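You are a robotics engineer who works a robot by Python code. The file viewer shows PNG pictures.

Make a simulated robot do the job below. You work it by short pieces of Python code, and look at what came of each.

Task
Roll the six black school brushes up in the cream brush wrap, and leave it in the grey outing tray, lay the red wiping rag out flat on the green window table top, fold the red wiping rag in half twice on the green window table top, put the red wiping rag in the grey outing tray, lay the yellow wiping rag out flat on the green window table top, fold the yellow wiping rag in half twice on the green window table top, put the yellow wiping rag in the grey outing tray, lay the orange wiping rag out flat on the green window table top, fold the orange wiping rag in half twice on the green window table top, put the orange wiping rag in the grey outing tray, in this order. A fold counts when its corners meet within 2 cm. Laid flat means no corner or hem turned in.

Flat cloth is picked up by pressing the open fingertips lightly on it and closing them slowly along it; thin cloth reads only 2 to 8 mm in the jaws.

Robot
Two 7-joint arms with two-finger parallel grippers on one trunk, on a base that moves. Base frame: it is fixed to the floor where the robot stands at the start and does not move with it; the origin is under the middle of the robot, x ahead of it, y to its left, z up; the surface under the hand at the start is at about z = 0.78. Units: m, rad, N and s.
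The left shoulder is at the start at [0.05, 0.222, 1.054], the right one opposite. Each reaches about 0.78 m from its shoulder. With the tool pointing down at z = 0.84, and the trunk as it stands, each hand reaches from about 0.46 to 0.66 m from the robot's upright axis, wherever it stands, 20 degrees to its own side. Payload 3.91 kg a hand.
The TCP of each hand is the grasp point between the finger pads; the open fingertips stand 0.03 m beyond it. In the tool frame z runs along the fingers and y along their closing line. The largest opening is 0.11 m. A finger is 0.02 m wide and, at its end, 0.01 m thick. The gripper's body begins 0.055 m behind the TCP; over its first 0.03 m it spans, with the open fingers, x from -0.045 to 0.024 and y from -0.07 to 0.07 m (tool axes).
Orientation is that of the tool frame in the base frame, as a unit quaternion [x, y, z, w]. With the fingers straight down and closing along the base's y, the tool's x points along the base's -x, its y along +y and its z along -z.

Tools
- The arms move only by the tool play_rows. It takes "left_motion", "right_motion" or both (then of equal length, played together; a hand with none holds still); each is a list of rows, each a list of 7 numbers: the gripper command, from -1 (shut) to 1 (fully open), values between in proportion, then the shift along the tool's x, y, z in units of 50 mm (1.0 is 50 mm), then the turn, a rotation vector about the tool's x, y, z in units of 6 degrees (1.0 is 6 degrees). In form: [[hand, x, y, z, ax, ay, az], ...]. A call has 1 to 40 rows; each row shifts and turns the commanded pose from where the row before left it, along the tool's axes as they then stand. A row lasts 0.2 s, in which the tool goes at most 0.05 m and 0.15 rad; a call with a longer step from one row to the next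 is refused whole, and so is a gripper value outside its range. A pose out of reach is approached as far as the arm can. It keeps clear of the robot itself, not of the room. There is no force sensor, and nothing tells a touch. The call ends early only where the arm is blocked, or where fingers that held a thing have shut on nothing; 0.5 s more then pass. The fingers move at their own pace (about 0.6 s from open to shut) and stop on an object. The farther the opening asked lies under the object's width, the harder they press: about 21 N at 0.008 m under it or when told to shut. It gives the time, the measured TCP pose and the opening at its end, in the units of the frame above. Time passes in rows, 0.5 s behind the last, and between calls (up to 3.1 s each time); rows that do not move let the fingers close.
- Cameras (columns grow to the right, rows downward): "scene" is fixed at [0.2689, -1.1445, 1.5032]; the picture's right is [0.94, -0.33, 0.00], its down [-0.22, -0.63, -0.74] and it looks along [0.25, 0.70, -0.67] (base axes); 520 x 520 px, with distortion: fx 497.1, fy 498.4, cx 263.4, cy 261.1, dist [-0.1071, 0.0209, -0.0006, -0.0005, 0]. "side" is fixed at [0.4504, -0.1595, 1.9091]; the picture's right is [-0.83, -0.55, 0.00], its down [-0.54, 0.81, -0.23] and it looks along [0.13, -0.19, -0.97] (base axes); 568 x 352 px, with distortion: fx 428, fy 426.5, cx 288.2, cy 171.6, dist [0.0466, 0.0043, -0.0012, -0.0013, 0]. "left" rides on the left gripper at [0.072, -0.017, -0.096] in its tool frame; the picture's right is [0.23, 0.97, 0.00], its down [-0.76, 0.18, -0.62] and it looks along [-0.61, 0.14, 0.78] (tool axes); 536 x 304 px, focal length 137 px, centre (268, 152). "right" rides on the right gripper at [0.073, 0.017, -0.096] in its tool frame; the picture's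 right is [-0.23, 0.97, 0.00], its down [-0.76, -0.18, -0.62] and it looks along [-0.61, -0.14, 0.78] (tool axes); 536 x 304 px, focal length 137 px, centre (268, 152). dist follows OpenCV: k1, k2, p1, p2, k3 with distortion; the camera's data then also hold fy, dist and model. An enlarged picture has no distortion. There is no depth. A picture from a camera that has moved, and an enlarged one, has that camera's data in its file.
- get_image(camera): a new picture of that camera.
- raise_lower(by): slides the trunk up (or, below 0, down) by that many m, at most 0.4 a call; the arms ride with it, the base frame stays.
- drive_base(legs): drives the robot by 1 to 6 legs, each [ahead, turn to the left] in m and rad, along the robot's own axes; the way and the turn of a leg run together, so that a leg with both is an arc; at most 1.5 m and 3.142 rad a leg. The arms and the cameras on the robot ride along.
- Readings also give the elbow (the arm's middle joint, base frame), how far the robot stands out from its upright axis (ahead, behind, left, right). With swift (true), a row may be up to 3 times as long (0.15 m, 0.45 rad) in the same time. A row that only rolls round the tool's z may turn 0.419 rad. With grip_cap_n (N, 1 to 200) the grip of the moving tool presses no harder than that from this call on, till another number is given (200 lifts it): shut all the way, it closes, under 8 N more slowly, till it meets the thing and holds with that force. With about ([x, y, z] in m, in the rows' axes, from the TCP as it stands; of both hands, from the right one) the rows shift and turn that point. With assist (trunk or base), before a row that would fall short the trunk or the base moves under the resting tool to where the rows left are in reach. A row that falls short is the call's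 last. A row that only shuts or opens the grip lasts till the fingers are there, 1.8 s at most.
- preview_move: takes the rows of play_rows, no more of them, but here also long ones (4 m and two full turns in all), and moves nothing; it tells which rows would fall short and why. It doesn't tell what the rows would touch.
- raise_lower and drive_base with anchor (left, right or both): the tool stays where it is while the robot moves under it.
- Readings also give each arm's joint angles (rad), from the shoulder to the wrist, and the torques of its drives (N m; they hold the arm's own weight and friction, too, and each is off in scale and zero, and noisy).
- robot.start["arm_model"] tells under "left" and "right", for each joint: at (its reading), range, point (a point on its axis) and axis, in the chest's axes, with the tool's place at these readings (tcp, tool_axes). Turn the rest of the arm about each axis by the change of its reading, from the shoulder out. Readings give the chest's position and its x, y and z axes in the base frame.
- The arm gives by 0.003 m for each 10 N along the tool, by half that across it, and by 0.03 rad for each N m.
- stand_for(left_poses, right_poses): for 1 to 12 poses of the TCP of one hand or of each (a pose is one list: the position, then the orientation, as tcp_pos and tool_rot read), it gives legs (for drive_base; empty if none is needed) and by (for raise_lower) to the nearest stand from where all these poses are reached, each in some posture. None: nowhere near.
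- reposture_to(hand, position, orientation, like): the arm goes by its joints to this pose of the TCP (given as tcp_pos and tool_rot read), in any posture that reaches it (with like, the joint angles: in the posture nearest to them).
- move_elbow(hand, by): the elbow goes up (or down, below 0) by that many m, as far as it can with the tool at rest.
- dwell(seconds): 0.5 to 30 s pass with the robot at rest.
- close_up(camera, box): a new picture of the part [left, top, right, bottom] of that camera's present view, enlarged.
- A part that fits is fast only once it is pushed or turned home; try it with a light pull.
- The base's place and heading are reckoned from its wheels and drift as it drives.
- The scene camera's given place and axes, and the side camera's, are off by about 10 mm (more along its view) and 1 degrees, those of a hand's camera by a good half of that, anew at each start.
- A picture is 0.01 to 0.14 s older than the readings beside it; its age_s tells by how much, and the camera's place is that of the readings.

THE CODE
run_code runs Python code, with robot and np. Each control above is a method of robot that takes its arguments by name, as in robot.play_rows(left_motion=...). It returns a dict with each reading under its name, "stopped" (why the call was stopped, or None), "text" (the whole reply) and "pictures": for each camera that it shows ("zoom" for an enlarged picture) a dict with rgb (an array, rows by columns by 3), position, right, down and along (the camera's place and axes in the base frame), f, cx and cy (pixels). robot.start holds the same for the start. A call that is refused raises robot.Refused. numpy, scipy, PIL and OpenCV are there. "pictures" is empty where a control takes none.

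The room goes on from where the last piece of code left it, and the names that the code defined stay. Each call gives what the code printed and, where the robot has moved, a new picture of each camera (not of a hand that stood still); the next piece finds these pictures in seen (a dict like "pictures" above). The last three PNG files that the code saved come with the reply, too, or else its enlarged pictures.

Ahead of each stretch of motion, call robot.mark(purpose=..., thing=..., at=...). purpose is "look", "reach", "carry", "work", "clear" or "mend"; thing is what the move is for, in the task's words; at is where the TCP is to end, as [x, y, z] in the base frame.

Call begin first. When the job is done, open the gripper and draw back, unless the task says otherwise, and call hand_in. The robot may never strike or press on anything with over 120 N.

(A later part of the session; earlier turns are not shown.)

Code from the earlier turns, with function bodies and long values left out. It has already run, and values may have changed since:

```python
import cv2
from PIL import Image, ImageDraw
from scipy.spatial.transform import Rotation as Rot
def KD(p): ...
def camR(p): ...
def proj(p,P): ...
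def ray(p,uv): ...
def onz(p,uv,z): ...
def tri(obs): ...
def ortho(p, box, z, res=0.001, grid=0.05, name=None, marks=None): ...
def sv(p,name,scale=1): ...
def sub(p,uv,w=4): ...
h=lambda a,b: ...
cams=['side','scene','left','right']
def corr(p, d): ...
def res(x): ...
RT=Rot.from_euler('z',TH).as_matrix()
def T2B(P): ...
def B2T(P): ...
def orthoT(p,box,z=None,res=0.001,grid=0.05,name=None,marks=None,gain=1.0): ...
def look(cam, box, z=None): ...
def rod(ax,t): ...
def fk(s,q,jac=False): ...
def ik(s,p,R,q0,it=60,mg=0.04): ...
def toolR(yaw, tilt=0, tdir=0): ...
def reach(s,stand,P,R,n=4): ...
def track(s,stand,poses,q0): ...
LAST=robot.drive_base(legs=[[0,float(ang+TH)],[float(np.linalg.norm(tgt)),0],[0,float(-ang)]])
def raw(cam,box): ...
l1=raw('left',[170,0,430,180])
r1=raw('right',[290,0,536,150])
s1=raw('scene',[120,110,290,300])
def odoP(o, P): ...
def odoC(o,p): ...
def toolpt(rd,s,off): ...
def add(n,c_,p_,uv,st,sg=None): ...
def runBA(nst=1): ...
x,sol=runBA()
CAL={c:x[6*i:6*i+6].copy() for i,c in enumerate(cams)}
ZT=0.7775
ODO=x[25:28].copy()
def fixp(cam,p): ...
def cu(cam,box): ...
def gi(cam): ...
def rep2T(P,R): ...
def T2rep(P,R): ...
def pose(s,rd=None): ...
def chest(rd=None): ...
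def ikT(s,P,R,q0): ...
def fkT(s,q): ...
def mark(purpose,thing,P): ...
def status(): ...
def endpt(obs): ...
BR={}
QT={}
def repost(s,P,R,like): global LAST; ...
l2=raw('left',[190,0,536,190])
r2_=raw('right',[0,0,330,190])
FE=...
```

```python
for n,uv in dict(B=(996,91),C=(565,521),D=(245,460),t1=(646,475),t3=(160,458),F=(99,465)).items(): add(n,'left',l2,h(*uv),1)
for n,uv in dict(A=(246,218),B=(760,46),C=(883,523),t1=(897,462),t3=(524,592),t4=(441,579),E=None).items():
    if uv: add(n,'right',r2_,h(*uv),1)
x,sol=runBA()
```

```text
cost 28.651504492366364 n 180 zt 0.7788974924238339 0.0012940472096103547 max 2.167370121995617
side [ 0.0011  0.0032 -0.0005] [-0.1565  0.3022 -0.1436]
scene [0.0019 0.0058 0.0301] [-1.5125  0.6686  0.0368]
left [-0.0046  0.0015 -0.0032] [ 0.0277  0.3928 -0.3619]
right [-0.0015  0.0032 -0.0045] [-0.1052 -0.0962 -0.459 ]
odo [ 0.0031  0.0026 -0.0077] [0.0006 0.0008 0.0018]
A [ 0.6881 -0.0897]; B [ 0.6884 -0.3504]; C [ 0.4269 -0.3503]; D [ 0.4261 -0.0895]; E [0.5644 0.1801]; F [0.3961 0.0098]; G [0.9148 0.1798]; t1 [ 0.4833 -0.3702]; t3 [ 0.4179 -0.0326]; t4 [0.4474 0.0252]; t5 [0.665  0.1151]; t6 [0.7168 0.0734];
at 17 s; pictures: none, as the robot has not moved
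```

```python
CAL={c:x[6*i:6*i+6].copy() for i,c in enumerate(cams)}; ZT=0.779; ODO=x[25:28].copy()
BR={}
BR[1]=(endpt([('scene',s1,h(1024,911)),('right',r2_,h(822,79))]),endpt([('left',l1,h(262,92)),('right',r1,h(294,285)),('scene',s1,h(496,955)),('right',r2_,h(897,462))]))
BR[2]=(endpt([('left',l1,h(776,143)),('right',r1,h(963,12)),('left',l2,h(219,456))]),endpt([('left',l1,h(618,422)),('right',r1,h(722,405)),('scene',s1,h(786,442)),('left',l2,h(316,90))]))
BR[3]=(endpt([('left',l1,h(668,420)),('right',r1,h(803,376)),('scene',s1,h(749,391)),('left',l2,h(211,96))]),endpt([('left',l1,h(843,139)),('left',l2,h(160,458))]))
BR[4]=(endpt([('left',l1,h(707,463)),('right',r1,h(873,400)),('scene',s1,h(799,316))]),endpt([('left',l1,h(882,223))]))
BR[5]=(endpt([('left',l1,h(583,474)),('right',r1,h(669,480)),('scene',s1,h(910,438))]),endpt([('left',l1,h(770,505)),('right',r1,h(997,412)),('scene',s1,h(830,212))]))
BR[6]=(endpt([('left',l1,h(520,508)),('right',r1,h(579,546))]),endpt([('right',r1,h(868,491)),('scene',s1,h(947,250))]))
BM={}
for k,v in BR.items():
    d=v[1][0]-v[0][0]; BM[k]=((v[0][0]+v[1][0])/2,np.degrees(np.arctan2(d[1],d[0]))); print(k,BM[k],v[0][1],v[1][1])

# ---- motion helpers: poses are of the fingertip centre, table frame, z above the table top
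from scipy.spatial.transform import Slerp
CMD={}
def sync(s,w=None):
    P,R=pose(s); CMD[s]=(P+0.03*R[:,2]-[0,0,ZT],R,CMD[s][2] if (w is None and s in CMD) else (w if w is not None else LAST[s+'_grip_width']))
for s in('left','right'): sync(s)
class Path:
    def __init__(self,s,start=None):
        self.s=s; self.pts=[start or CMD[s]]
    @property
    def end(self): return self.pts[-1]
    def to(self,P=None,R=None,w=None,n=None,v=0.18,via=None,ease=True,wt=(0,1),rt=(0,1),d=None):
        P0,R0,w0=self.end
        P=(P0+np.array(d) if d is not None else P0) if P is None else np.array(P,float); R=R0 if R is None else R; w=w0 if w is None else w
        C=[P0]+[np.array(c,float) for c in (via or [])]+[P]
        def bez(t):
            Q=list(C)
            while len(Q)>1: Q=[a*(1-t)+b*t for a,b in zip(Q,Q[1:])]
            return Q[0]
        tt=np.linspace(0,1,101); B=np.array([bez(t) for t in tt]); L=np.r_[0,np.cumsum(np.linalg.norm(np.diff(B,axis=0),axis=1))]
        rv=Rot.from_matrix(R@R0.T).as_rotvec()
        def make(n):
            out=[]
            for k in range(1,n+1):
                t=k/n
                e=(0.45*t+0.55*(0.5-0.5*np.cos(np.pi*t))) if ease else t
                p=bez(np.interp(e*L[-1],L,tt)) if L[-1]>1e-6 else P
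                fr=np.clip((t-rt[0])/(rt[1]-rt[0]),0,1) if (rt!=(0,1) or via) else e
                fw=np.clip((t-wt[0])/(wt[1]-wt[0]),0,1)
                out.append((p,Rot.from_rotvec(rv*fr).as_matrix()@R0,w0+(w-w0)*fw))
            return out
        n=n or max(1,int(np.ceil(L[-1]/(v*0.2))))
        while True:
            o=make(n); Z=[self.end]+o
            if all(np.linalg.norm((b[0]-0.03*b[1][:,2])-(a[0]-0.03*a[1][:,2]))<0.049 and Rot.from_matrix(a[1].T@b[1]).magnitude()<0.147 for a,b in zip(Z,Z[1:])): break
            n+=1
        self.pts+=o; return self
    def grip(self,w,n=1):
        P,R,w0=self.end
        self.pts+=[(P,R,w0+(w-w0)*(k+1)/n) for k in range(n)]; return self
    def wait(self,n):
        self.pts+=[self.end]*n; return self
    def add(self,P,R,w): self.pts.append((np.array(P,float),R,w)); return self
    def __len__(self): return len(self.pts)-1
def rows(pts):
    out=[]
    for a,b in zip(pts,pts[1:]):
        d=a[1].T@((b[0]-0.03*b[1][:,2])-(a[0]-0.03*a[1][:,2])); rv=Rot.from_matrix(a[1].T@b[1]).as_rotvec()
        out.append([float(np.clip(b[2]/0.055-1,-1,1))]+[float(v) for v in d/0.05]+[float(v) for v in np.degrees(rv)/6])
    return out
def prep(paths):
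    n=max(len(p) for p in paths)
    for p in paths: p.wait(n-len(p))
    return n
def preview(*paths):
    n=prep(paths); k=int(np.ceil(n/40)); idx=sorted(set(list(range(0,n+1,k))+[n]))[:41]
    r=robot.preview_move(**{p.s+'_motion':rows([p.pts[i] for i in idx]) for p in paths}); print(n,'rows:',r['text']); return r
def play(*paths,**kw):
    global LAST
    n=prep(paths)
    for i in range(0,n,40):
        LAST=robot.play_rows(**{p.s+'_motion':rows(p.pts[i:i+41]) for p in paths},**kw)
        for p in paths:
            CMD[p.s]=p.pts[min(i+40,n)]
            P,R=pose(p.s); e=P+0.03*R[:,2]-[0,0,ZT]-CMD[p.s][0]
            print(p.s,'tip',(P+0.03*R[:,2]-[0,0,ZT]).round(4),'err mm',(e*1000).round(1),'rot err',np.degrees(Rot.from_matrix(R@CMD[p.s][1].T).as_rotvec()).round(1),'w',LAST[p.s+'_grip_width'],'q',np.round(LAST[p.s+'_joint angles'],2),'tq',LAST[p.s+'_joint torques'])
            sync(p.s)
        if LAST['stopped']:
            print('STOPPED',LAST['stopped'],LAST['text']); return False
    return True
def mk(purpose,thing,path):
    P,R,_=path.end; mark(purpose,thing,P-0.03*R[:,2]+[0,0,ZT])
L=Path('left').to([*BM[2][0],0.025],toolR(BM[2][1]),0.024,n=5)
Rr=Path('right').to([*BM[1][0],0.025],toolR(BM[1][1]-180),0.024,n=5)
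mk('reach','black school brush',L); play(L,Rr)
a=cu('left',[190,70,350,190]); b=cu('right',[190,70,350,190]); sv(a,'a.png',1.5); sv(b,'b.png',1.5)
```

```text
1 (array([ 0.5786, -0.371 ]), np.float64(179.45881124337646)) [0.0004 0.0004] [0.001  0.0007]
2 (array([ 0.5253, -0.0713]), np.float64(-0.4992072588411426)) [0.0024 0.0024] [0.0013 0.0016]
3 (array([ 0.5134, -0.0321]), np.float64(-179.4594906944351)) [0.0023 0.0018] [0.0007 0.0011]
4 (array([0.5428, 0.0256]), np.float64(-179.54778553971903)) [0.0016 0.0009] [0. 0.]
5 (array([0.6708, 0.0193]), np.float64(93.2899691931117)) [0.0007 0.0012] [0.002  0.0018]
6 (array([ 0.7225, -0.0219]), np.float64(92.86849112265105)) [0.     0.0003] [0.0013 0.0006]
left tip [ 0.5251 -0.0714  0.0245] err mm [-0.1 -0.  -0.5] rot err [0.1 0.1 0.2] w 0.0236 q [ 1.52  0.73 -1.62  2.05  1.5  -1.52 -1.83] tq [9.69, 0.42, 5.22, 0.46, -0.28, 0.14, -0.06]
right tip [ 0.5781 -0.3713  0.0249] err mm [-0.4 -0.4 -0.1] rot err [-0.1  0.1  0.2] w 0.0236 q [ 1.53  0.78 -1.62  1.88  1.52 -1.51 -2.02] tq [11.47, 0.78, 6.32, 0.53, -0.14, 0.05, 0.05]
at 18 s; pictures: scene, right, left, side, a.png, b.png
```

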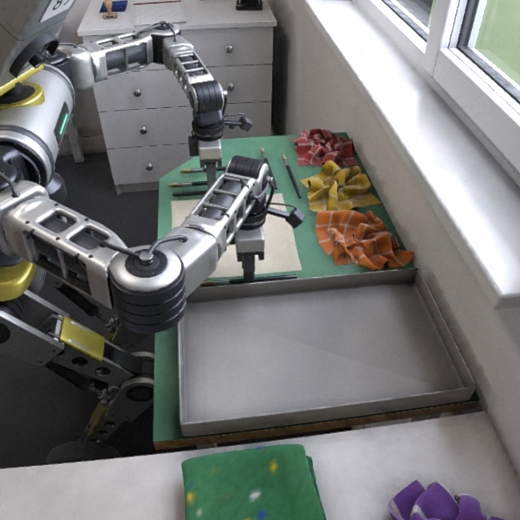

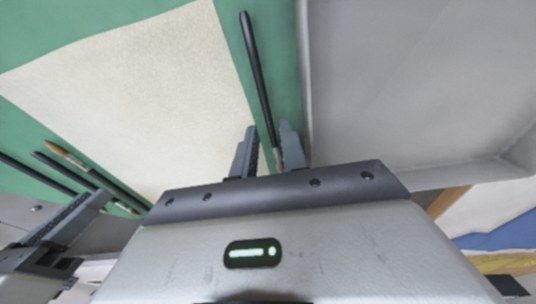

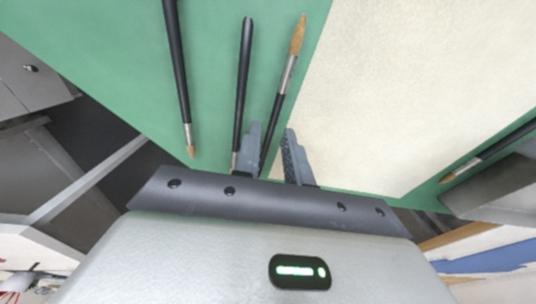

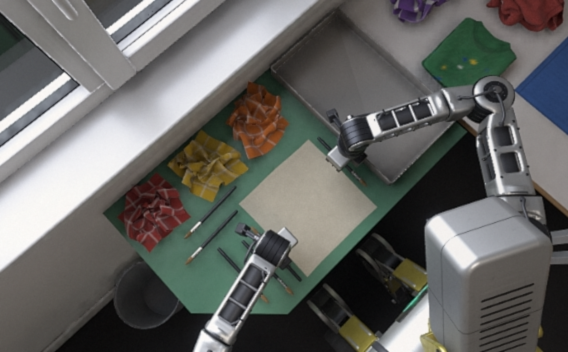

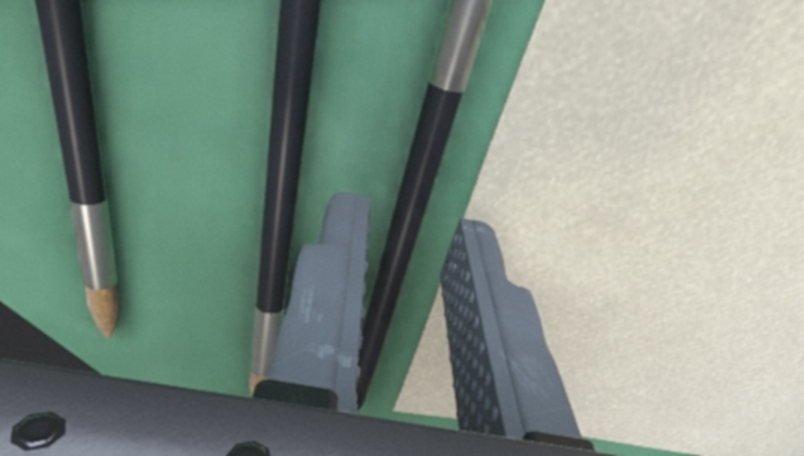

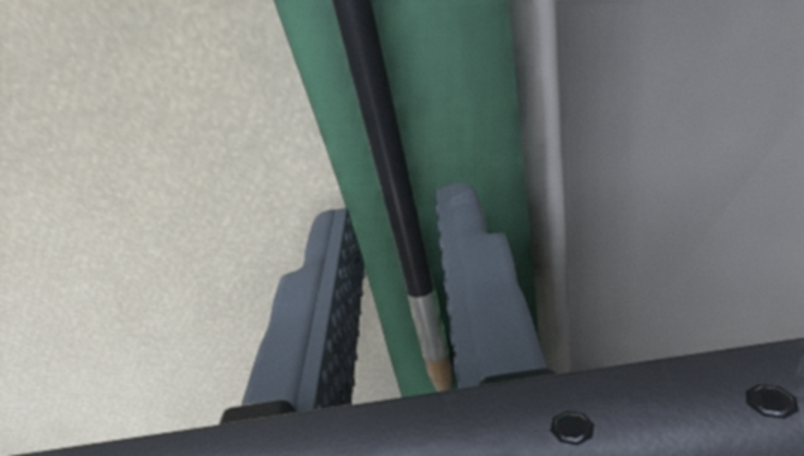

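```python
def tipcorners(s,w=None):
    P,R=pose(s); w=LAST[s+'_grip_width'] if w is None else w
    return [[P+R@np.array([xx,sg*(w/2+yy),0.03]) for xx,yy in((.01,0),(.01,.01),(-.01,.01),(-.01,0))] for sg in(1,-1)]
def draw(p,polys,name,scale=2,closed=True):
    im=np.array(Image.fromarray(np.asarray(p['rgb'],np.uint8)).resize((int(p['rgb'].shape[1]*scale),int(p['rgb'].shape[0]*scale)),Image.BICUBIC))
    for pl in polys:
        uv=proj(p,T2B(np.array(pl)))*scale-0.5
        cv2.polylines(im,[np.round(uv*8).astype(np.int32)],closed,(255,0,255),1,cv2.LINE_AA,3)
    Image.fromarray(im).save(name)
for s,p,k,nm in(('left',a,2,'a.png'),('right',b,1,'b.png')):
    draw(p,tipcorners(s)+[[[*BR[k][0][0],ZT+0.0045],[*BR[k][1][0],ZT+0.0045]]],nm)
e=B2T(onz(a,[(430/1.5,85/1.5),(463/1.5,92/1.5)],ZT+0.0045)); print(e, e[0]-e[1])
```

```text
[[ 0.5606 -0.0677  0.7835]
 [ 0.5609 -0.0769  0.7835]] [-0.0003  0.0092  0.    ]
at 18 s; pictures: a.png, b.png
```

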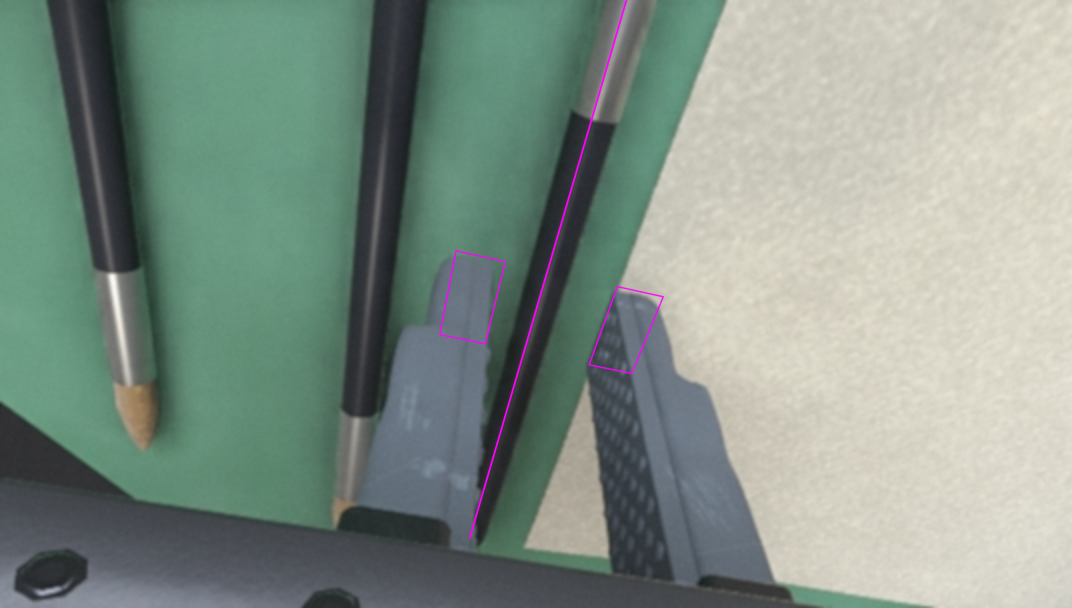

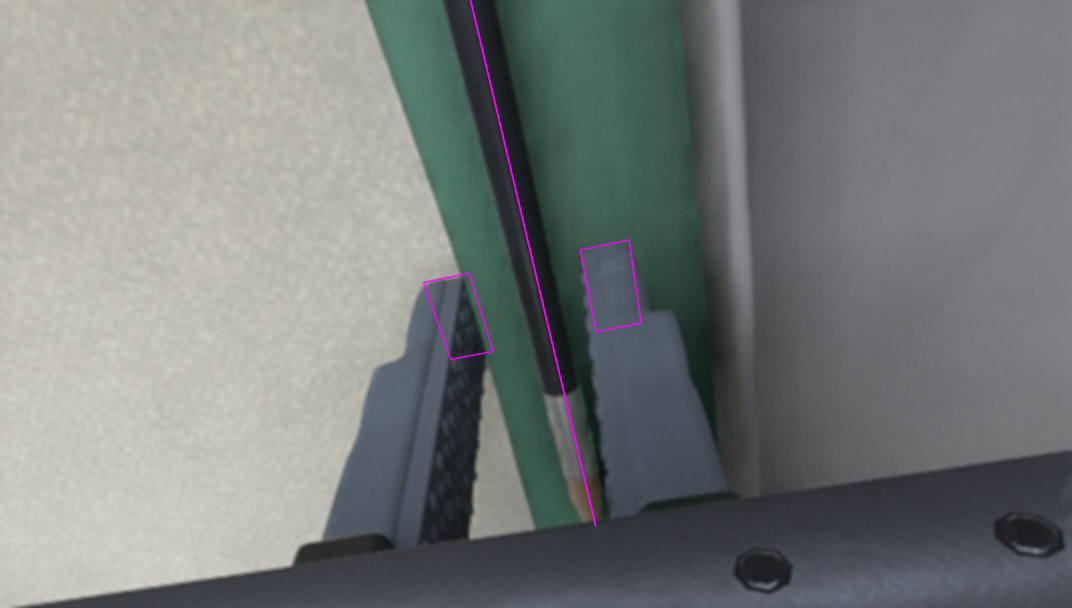

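```python
L=Path('left').to([BM[2][0][0],BM[2][0][1]-0.0012,0.0015],w=0.017,n=3,wt=(0,0.4)).wait(1).grip(0).wait(1)
Rr=Path('right').to([BM[1][0][0],BM[1][0][1],0.0015],w=0.017,n=3,wt=(0,0.4)).wait(1).grip(0).wait(1)
mk('reach','black school brush',L); play(L,Rr,grip_cap_n=10)
a=cu('left',[190,70,350,190]); b=cu('right',[190,70,350,190]); sv(a,'a.png',1.5); sv(b,'b.png',1.5)
```

```text
left tip [ 0.5258 -0.0726  0.0019] err mm [ 0.5 -0.   0.4] rot err [-0.   0.1 -0.5] w 0.0096 q [ 1.48  0.72 -1.65  2.04  1.45 -1.48 -1.84] tq [10.05, 0.7, 5.28, 0.57, -0.26, 0.1, -0.14]
right tip [ 0.5785 -0.3712  0.0025] err mm [-0.  -0.2  1. ] rot err [ 0.1  0.  -0.3] w 0.0096 q [ 1.48  0.77 -1.64  1.87  1.48 -1.47 -2.02] tq [11.82, 0.7, 6.35, 0.98, -0.1, -0.08, 0.08]
at 20 s; pictures: scene, right, left, side, a.png, b.png
```

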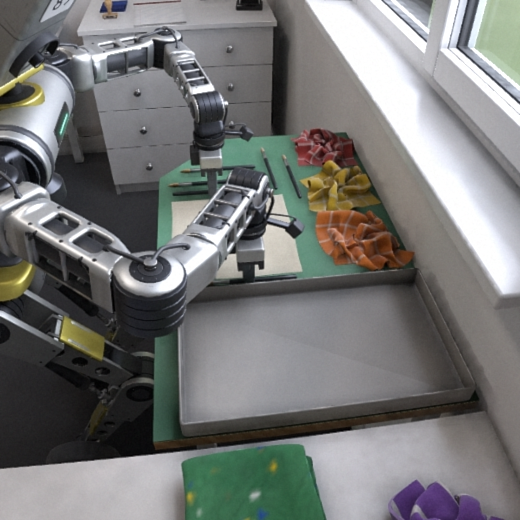

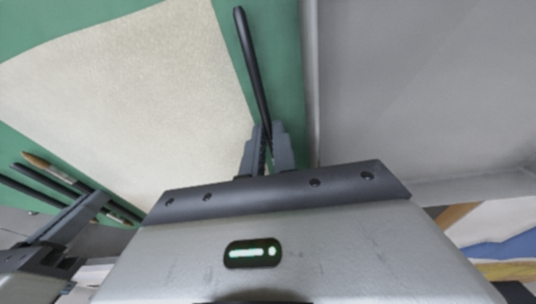

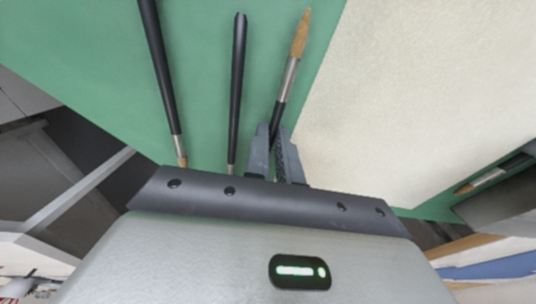

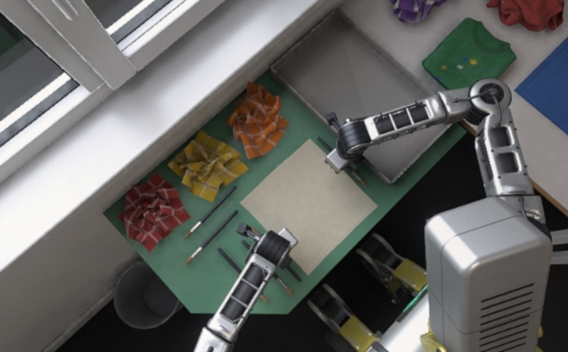

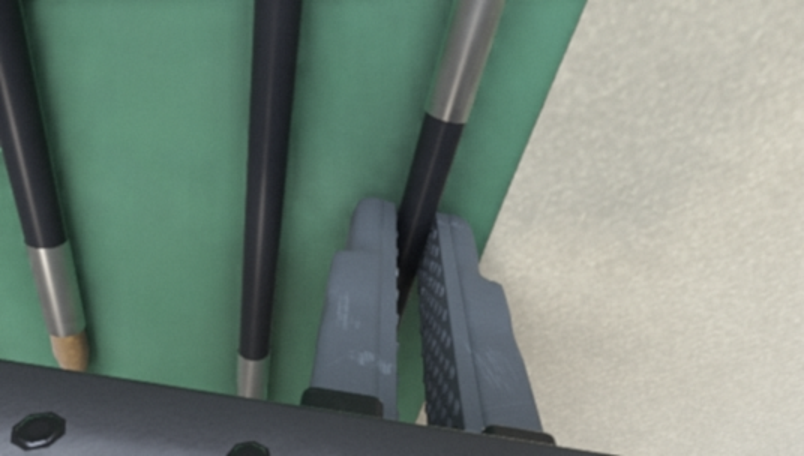

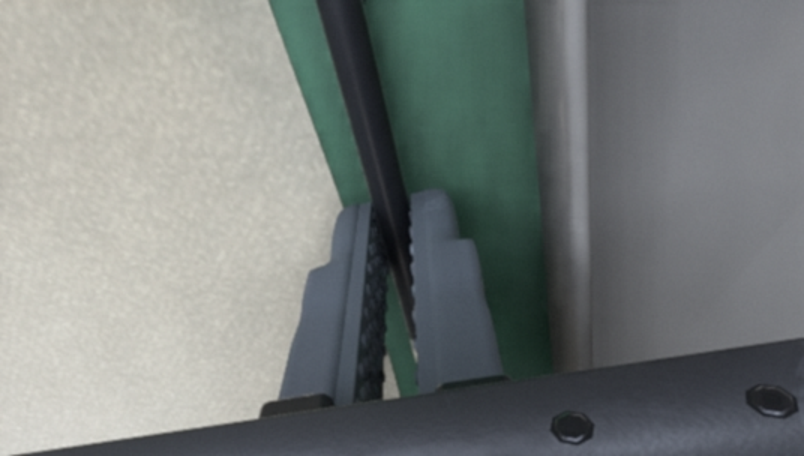

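```python
VC=-0.220
P0=CMD['right'][0]
Rr=Path('right').to([0.508,VC,0.0045],toolR(-90),0,via=[P0+[0,0,0.10],[0.508,VC,0.09]],n=15,rt=(0.1,0.9))
P0=CMD['left'][0]
L=Path('left').to([0.525,-0.04,0.05],toolR(90),0,via=[P0+[0,0,0.05]],n=15,rt=(0.2,1))
mk('carry','black school brush',Rr); play(L,Rr)
b=cu('right',[130,0,400,190]); sv(b,'b.png',1.5)
c=look('scene',(0.42,0.62,-0.36,-0.08)); sv(c,'c.png',1.5)
```

```text
left tip [ 0.5246 -0.0398  0.0502] err mm [-0.4  0.2  0.2] rot err [-0.1 -0.2  0. ] w 0.0096 q [ 1.56  0.84 -1.57  2.09  1.56 -1.56 -0.33] tq [10.25, 0.38, 5.22, 0.37, -0.15, 0.02, -0.24]
right tip [ 0.5077 -0.2193  0.0037] err mm [-0.3  0.7 -0.8] rot err [ 0.  -0.   0.1] w 0.0096 q [ 1.5   0.34 -1.67  1.91  1.47 -1.48  0.02] tq [11.78, 0.48, 6.33, 1.23, -0.17, 0.01, 0.1]
at 24 s; pictures: scene, right, left, side, b.png, c.png
```

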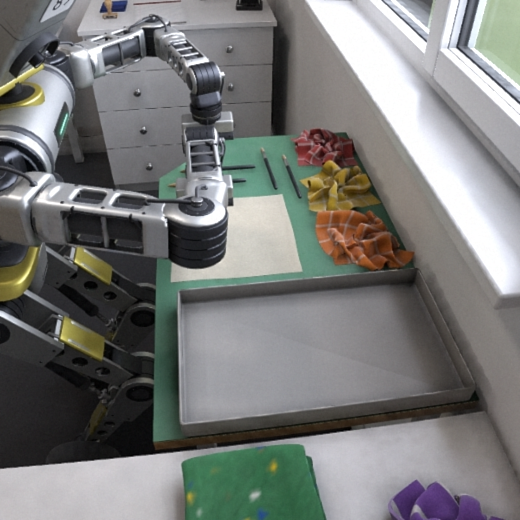

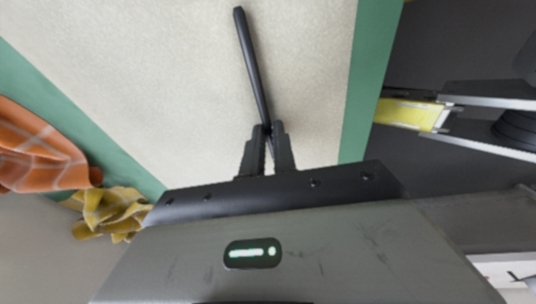

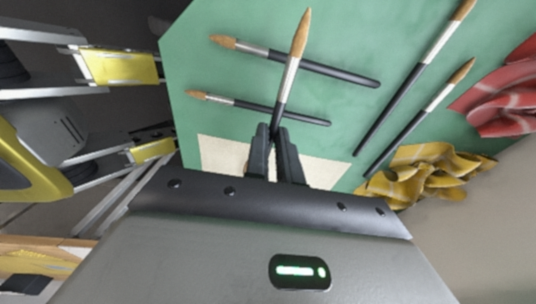

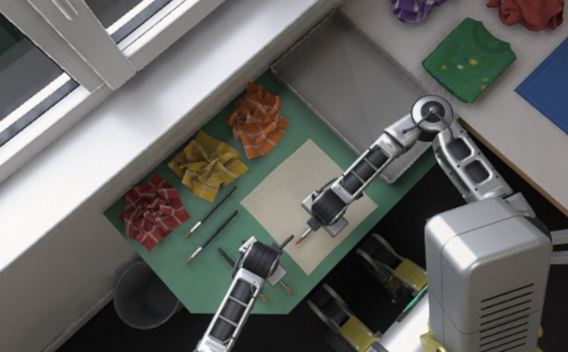

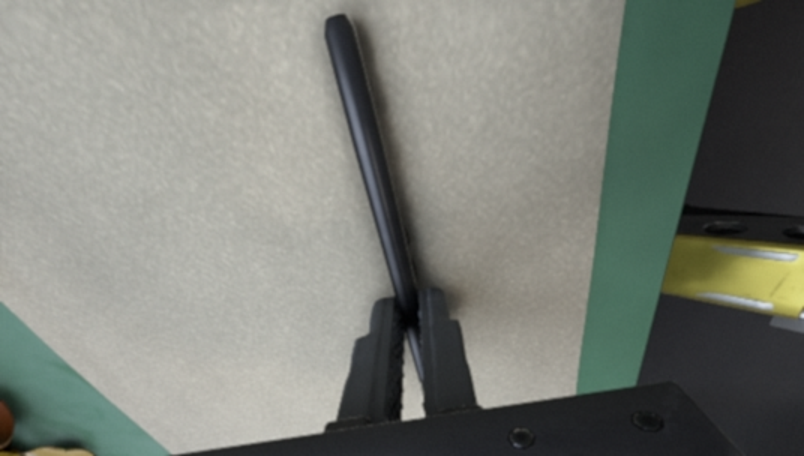

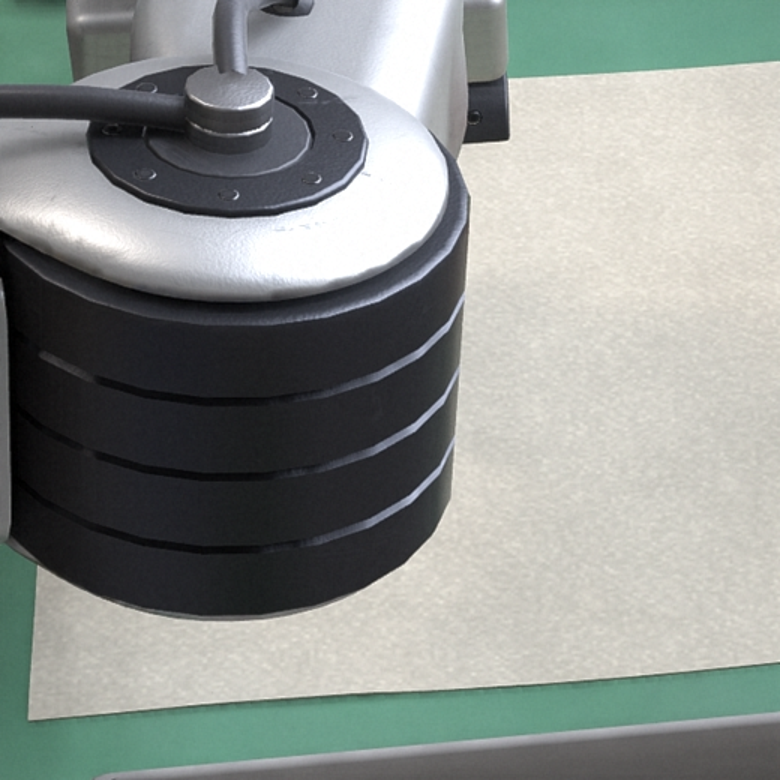

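```python
P0=CMD['right'][0]
Rr=Path('right').grip(0.016).wait(1).to([0.50,-0.385,0.06],w=0.04,via=[P0+[0,0,0.07]],n=7,wt=(0.4,1))
mk('clear','black school brush',Rr); play(Rr)
def brushview(name='a.png',bx=(0.41,0.70,-0.37,-0.07),cam='side',z=0.005,gain=1.2):
    p=look(cam,bx); orthoT(p,bx,z=ZT+z,res=0.0004,grid=0.02,name=name,gain=gain); return p
brushview(); b=cu('right',[180,60,360,180]); sv(b,'b.png',1.5)
```

```text
right tip [ 0.5005 -0.3852  0.0601] err mm [ 0.5 -0.2  0.1] rot err [-0.   0.2  0. ] w 0.04 q [ 1.6   0.94 -1.58  2.21  1.6  -1.58 -0.29] tq [9.84, -0.24, 5.3, 0.06, -0.09, -0.15, 0.09]
at 26 s; pictures: scene, right, side, a.png, b.png
```

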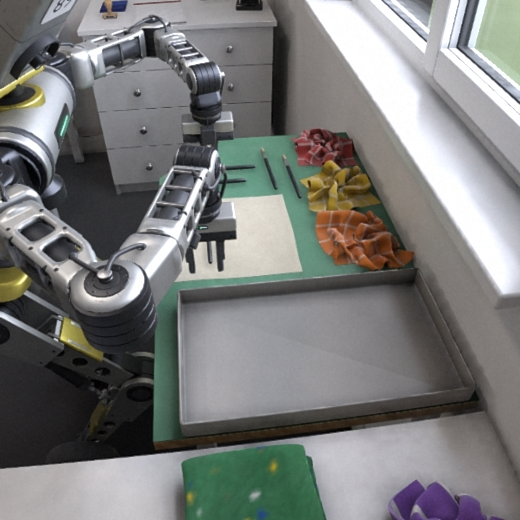

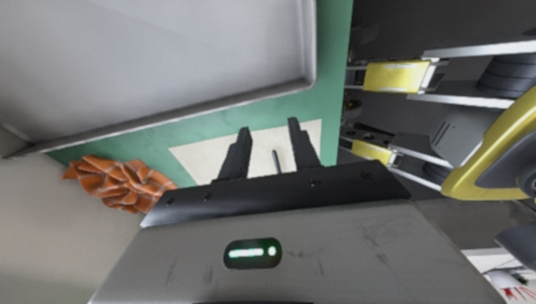

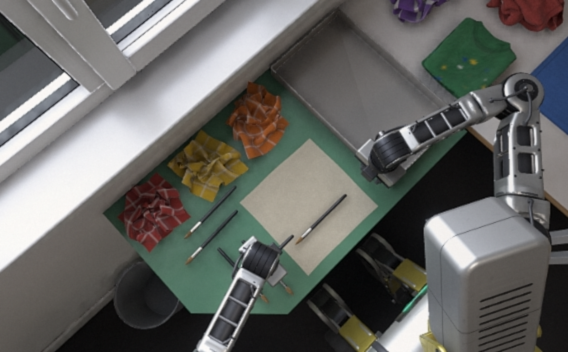

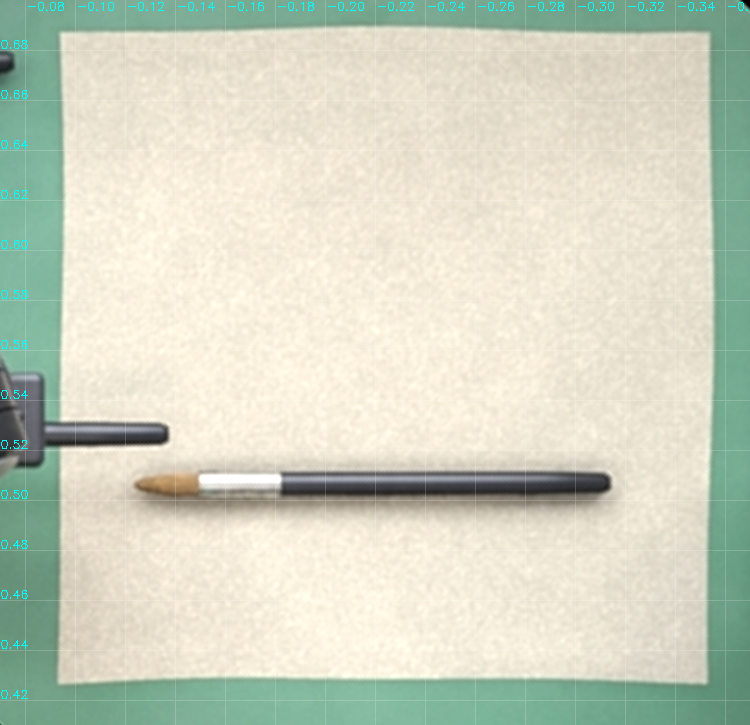

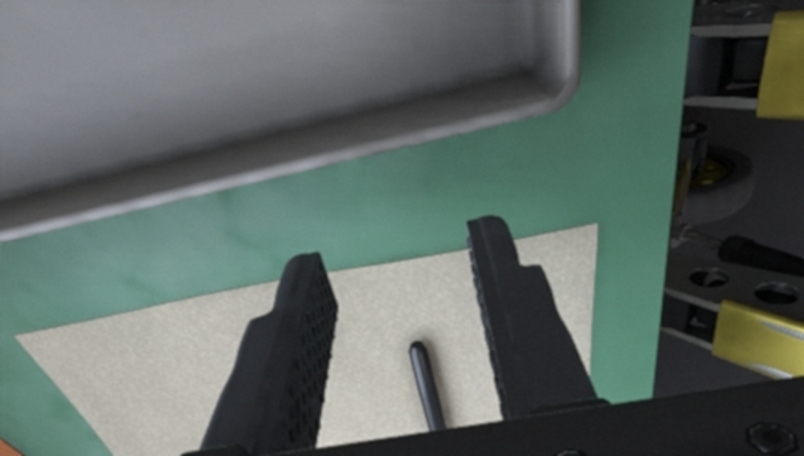

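```python
def place_brush(U,z,V=VC,yaw=90):
    P0,R0,_=CMD['left']
    lift=max(0.0,0.075-P0[2])
    L=Path('left').to([U,V,z],toolR(yaw),0,via=[P0+[0,0,lift],[U,V,0.075]] if P0[2]<0.03 else [[U,V,0.06]],v=0.16,rt=(0.1,0.85)).wait(2).grip(0.0135).wait(1)
    mk('carry','black school brush',L); return play(L)
def pick_brush(k,yaw):
    P0,R0,_=CMD['left']; Q=np.array([*BM[k][0],0.0015])+[0,-0.001,0]*np.array(abs(yaw-90)>45)
    L=Path('left').to(Q,toolR(yaw),0.022,via=[P0+[0,0,0.08],Q+[0,0,0.08]],v=0.16,rt=(0.12,0.88),wt=(0.2,0.6)).wait(1).grip(0).wait(1)
    mk('reach','black school brush',L); return play(L)
place_brush(0.5275,0.004) and pick_brush(3,180.5)
brushview();
```

```text
left tip [ 0.5283 -0.2201  0.0035] err mm [ 0.8 -0.1 -0.5] rot err [ 0.1 -0.1  0.1] w 0.0136 q [ 1.48  0.22 -1.64  1.75  1.47 -1.5  -0.05] tq [11.19, -0.84, 5.97, 0.54, -0.18, -0.03, -0.16]
left tip [ 0.5129 -0.033   0.001 ] err mm [-0.5  0.1 -0.5] rot err [ 0.  -0.   0.1] w 0.0096 q [ 1.44  0.87 -1.62  2.12  1.42 -1.49  1.26] tq [9.46, 0.55, 4.92, 1.01, -0.12, 0.02, -0.13]
at 33 s; pictures: scene, left, side, a.png
```

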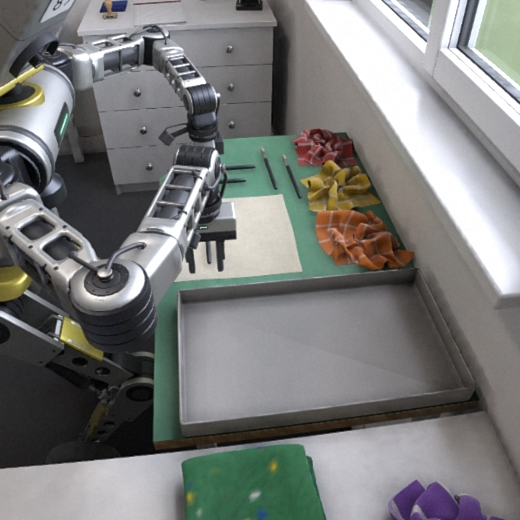

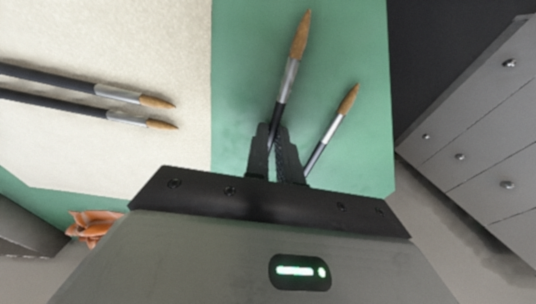

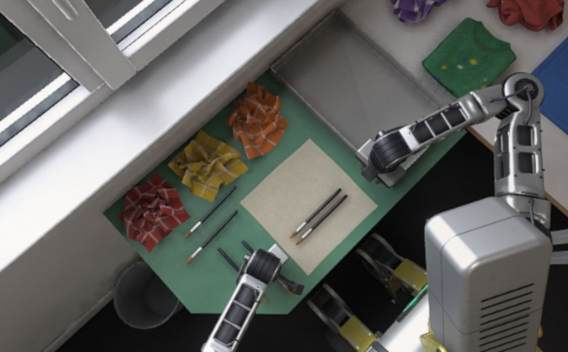

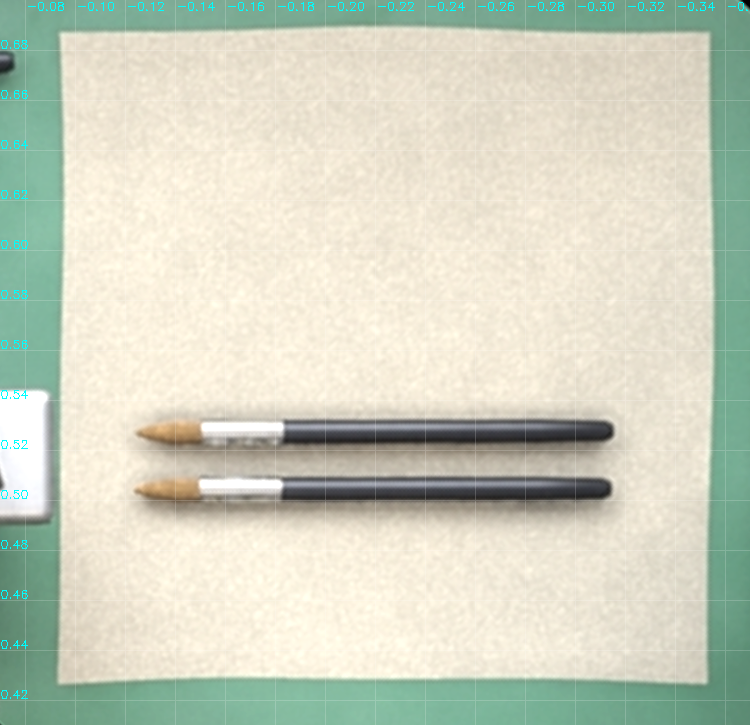

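```python
place_brush(0.5165,0.0118) and pick_brush(4,180.4)
brushview();
```

```text
left tip [ 0.5161 -0.2202  0.012 ] err mm [-0.4 -0.2  0.2] rot err [-0.2  0.1 -0.2] w 0.0136 q [ 1.49  0.23 -1.63  1.8   1.48 -1.51 -0.02] tq [11.68, -0.42, 5.81, 0.58, -0.16, 0.04, -0.15]
left tip [0.5428 0.0249 0.0018] err mm [-0.1  0.2  0.3] rot err [ 0.1 -0.1  0.2] w 0.0096 q [ 1.45  1.   -1.62  2.02  1.45 -1.47  1.02] tq [9.28, 0.66, 5.32, 0.69, -0.18, 0.04, -0.16]
at 42 s; pictures: scene, left, side, a.png
```

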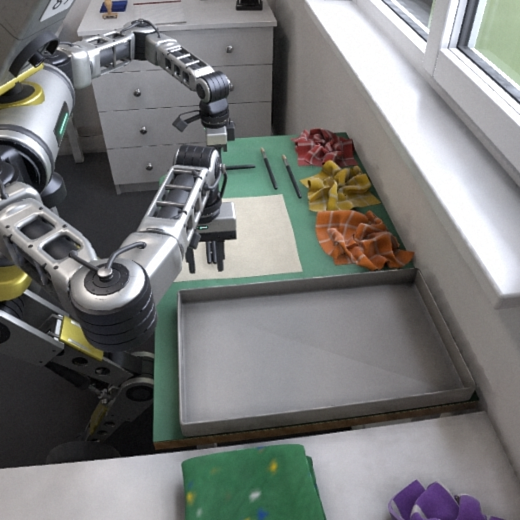

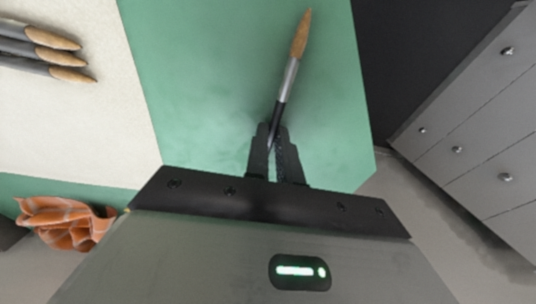

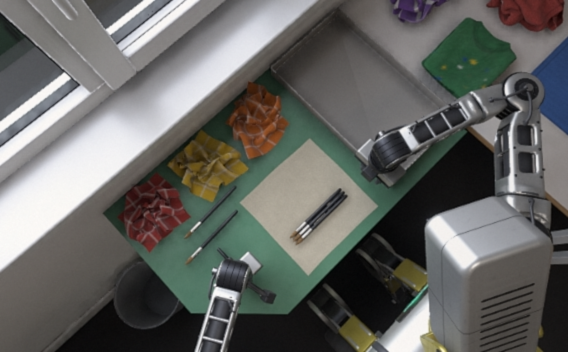

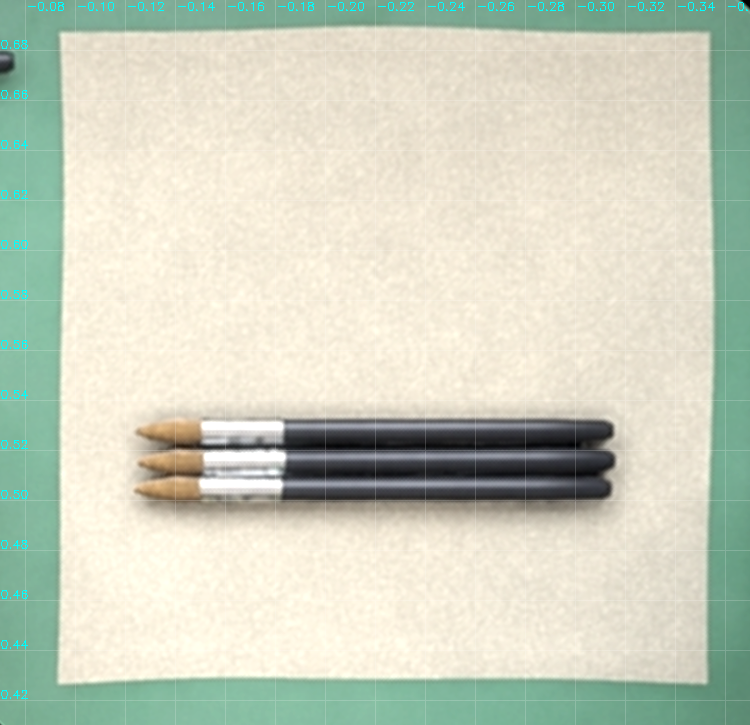

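```python
place_brush(0.5103,0.0122) and pick_brush(5,BM[5][1])
brushview(); b=cu('right',[240,120,320,180]); sv(b,'b.png',1.5)
```

```text
left tip [ 0.5096 -0.22    0.0125] err mm [-0.7  0.   0.3] rot err [-0.2  0.1 -0.1] w 0.0136 q [ 1.49  0.24 -1.63  1.82  1.48 -1.51  0.01] tq [11.26, -0.54, 5.66, 0.45, -0.18, 0.01, -0.14]
left tip [0.6709 0.0193 0.0026] err mm [ 0.1 -0.   1.1] rot err [ 0.2 -0.3 -0.2] w 0.0096 q [ 1.46  0.69 -1.58  1.41  1.49 -1.48 -0.8 ] tq [12.88, 0.73, 5.63, 0.43, -0.17, 0.02, -0.09]
at 49 s; pictures: scene, left, side, a.png, b.png
```

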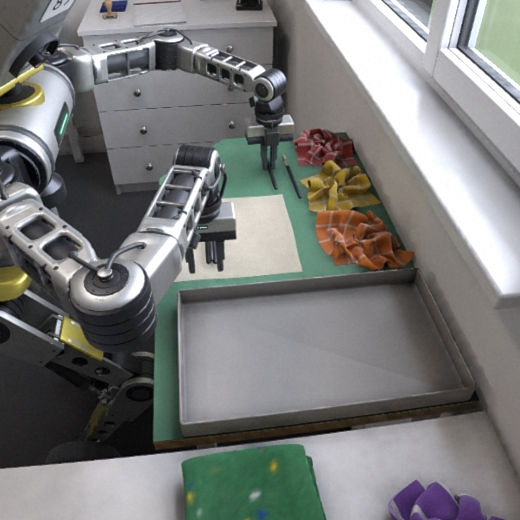

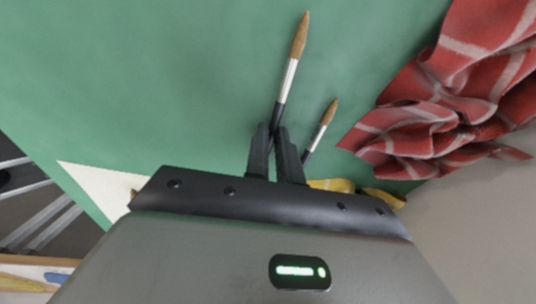

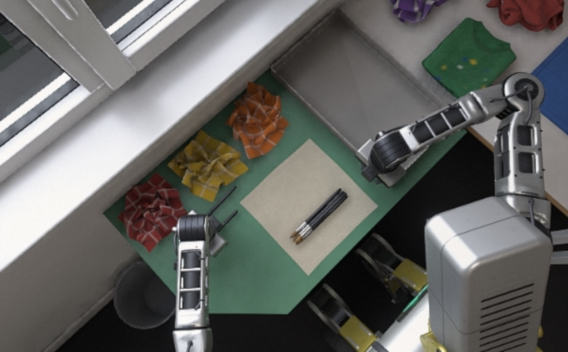

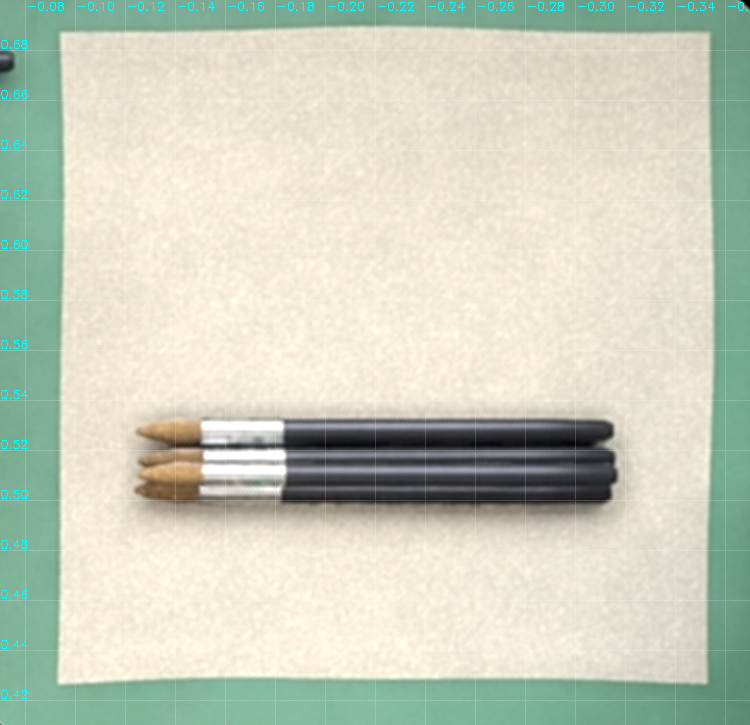

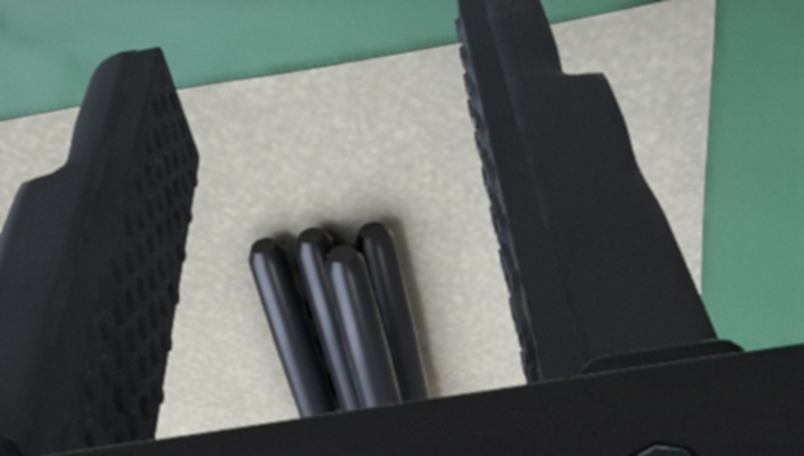

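```python
P0=CMD['left'][0]; Q=np.array([0.5206,VC,0.0162])
L=Path('left').to(Q,toolR(90,25,180),0,via=[P0+[0,0,0.075],Q+[0.01,0,0.07]],v=0.16,rt=(0.1,0.85)).wait(2).grip(0.0135).wait(1)
mk('carry','black school brush',L); play(L) and pick_brush(6,BM[6][1])
brushview(); b=cu('right',[240,120,320,180]); sv(b,'b.png',1.5)
```

```text
left tip [ 0.521  -0.2206  0.0175] err mm [ 0.4 -0.6  1.3] rot err [-0.  -0.   0.1] w 0.0136 q [ 1.43  0.15 -1.57  1.37  1.85 -1.67 -0.35] tq [13.19, -0.85, 5.75, 0.45, 0.27, -0.18, -0.14]
left tip [ 0.7225 -0.0218  0.0009] err mm [ 0.   0.1 -0.6] rot err [-0.2 -0.  -0.2] w 0.0096 q [ 1.48  0.44 -1.61  1.06  1.54 -1.47 -0.92] tq [14.56, 0.3, 4.94, 0.03, -0.19, 0.0, -0.12]
at 56 s; pictures: scene, left, side, a.png, b.png
```

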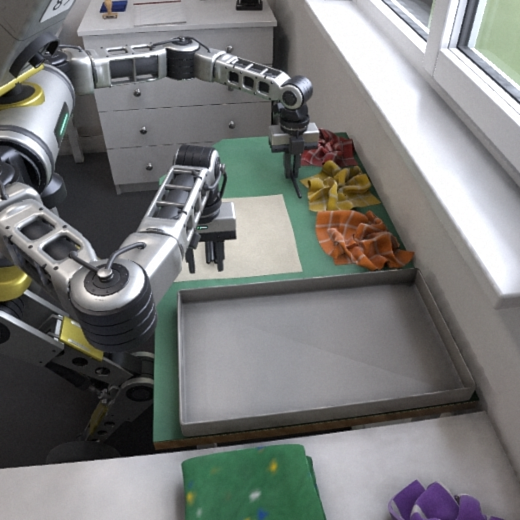

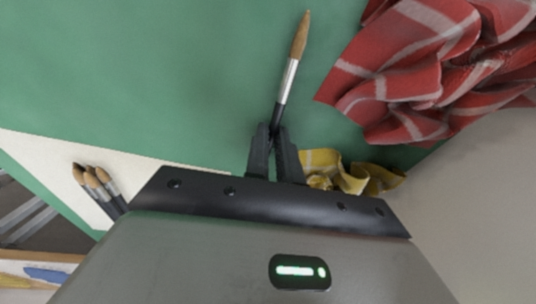

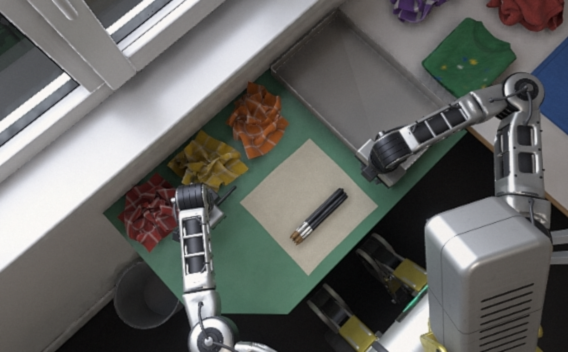

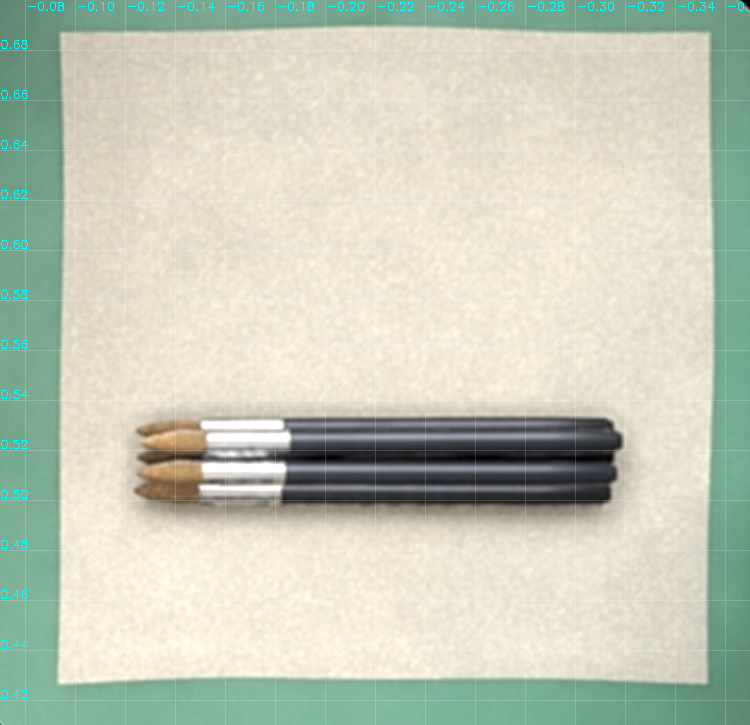

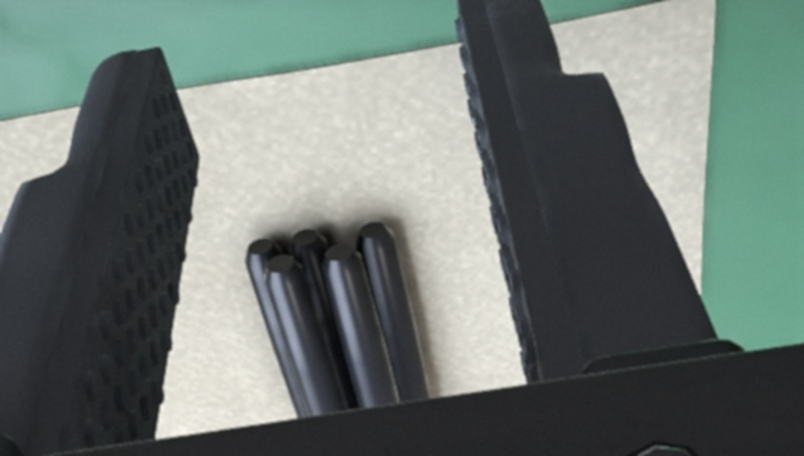

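```python
a=cu('left',[300,0,536,170]); sv(a,'a.png',2)
b=look('scene',(0.73,0.93,-0.40,-0.17),z=ZT+0.02); sv(b,'b.png',2)
c=look('scene',(0.73,0.93,-0.20,0.0),z=ZT+0.02); sv(c,'c.png',2)
```

```text
at 56 s; pictures: a.png, b.png, c.png
```

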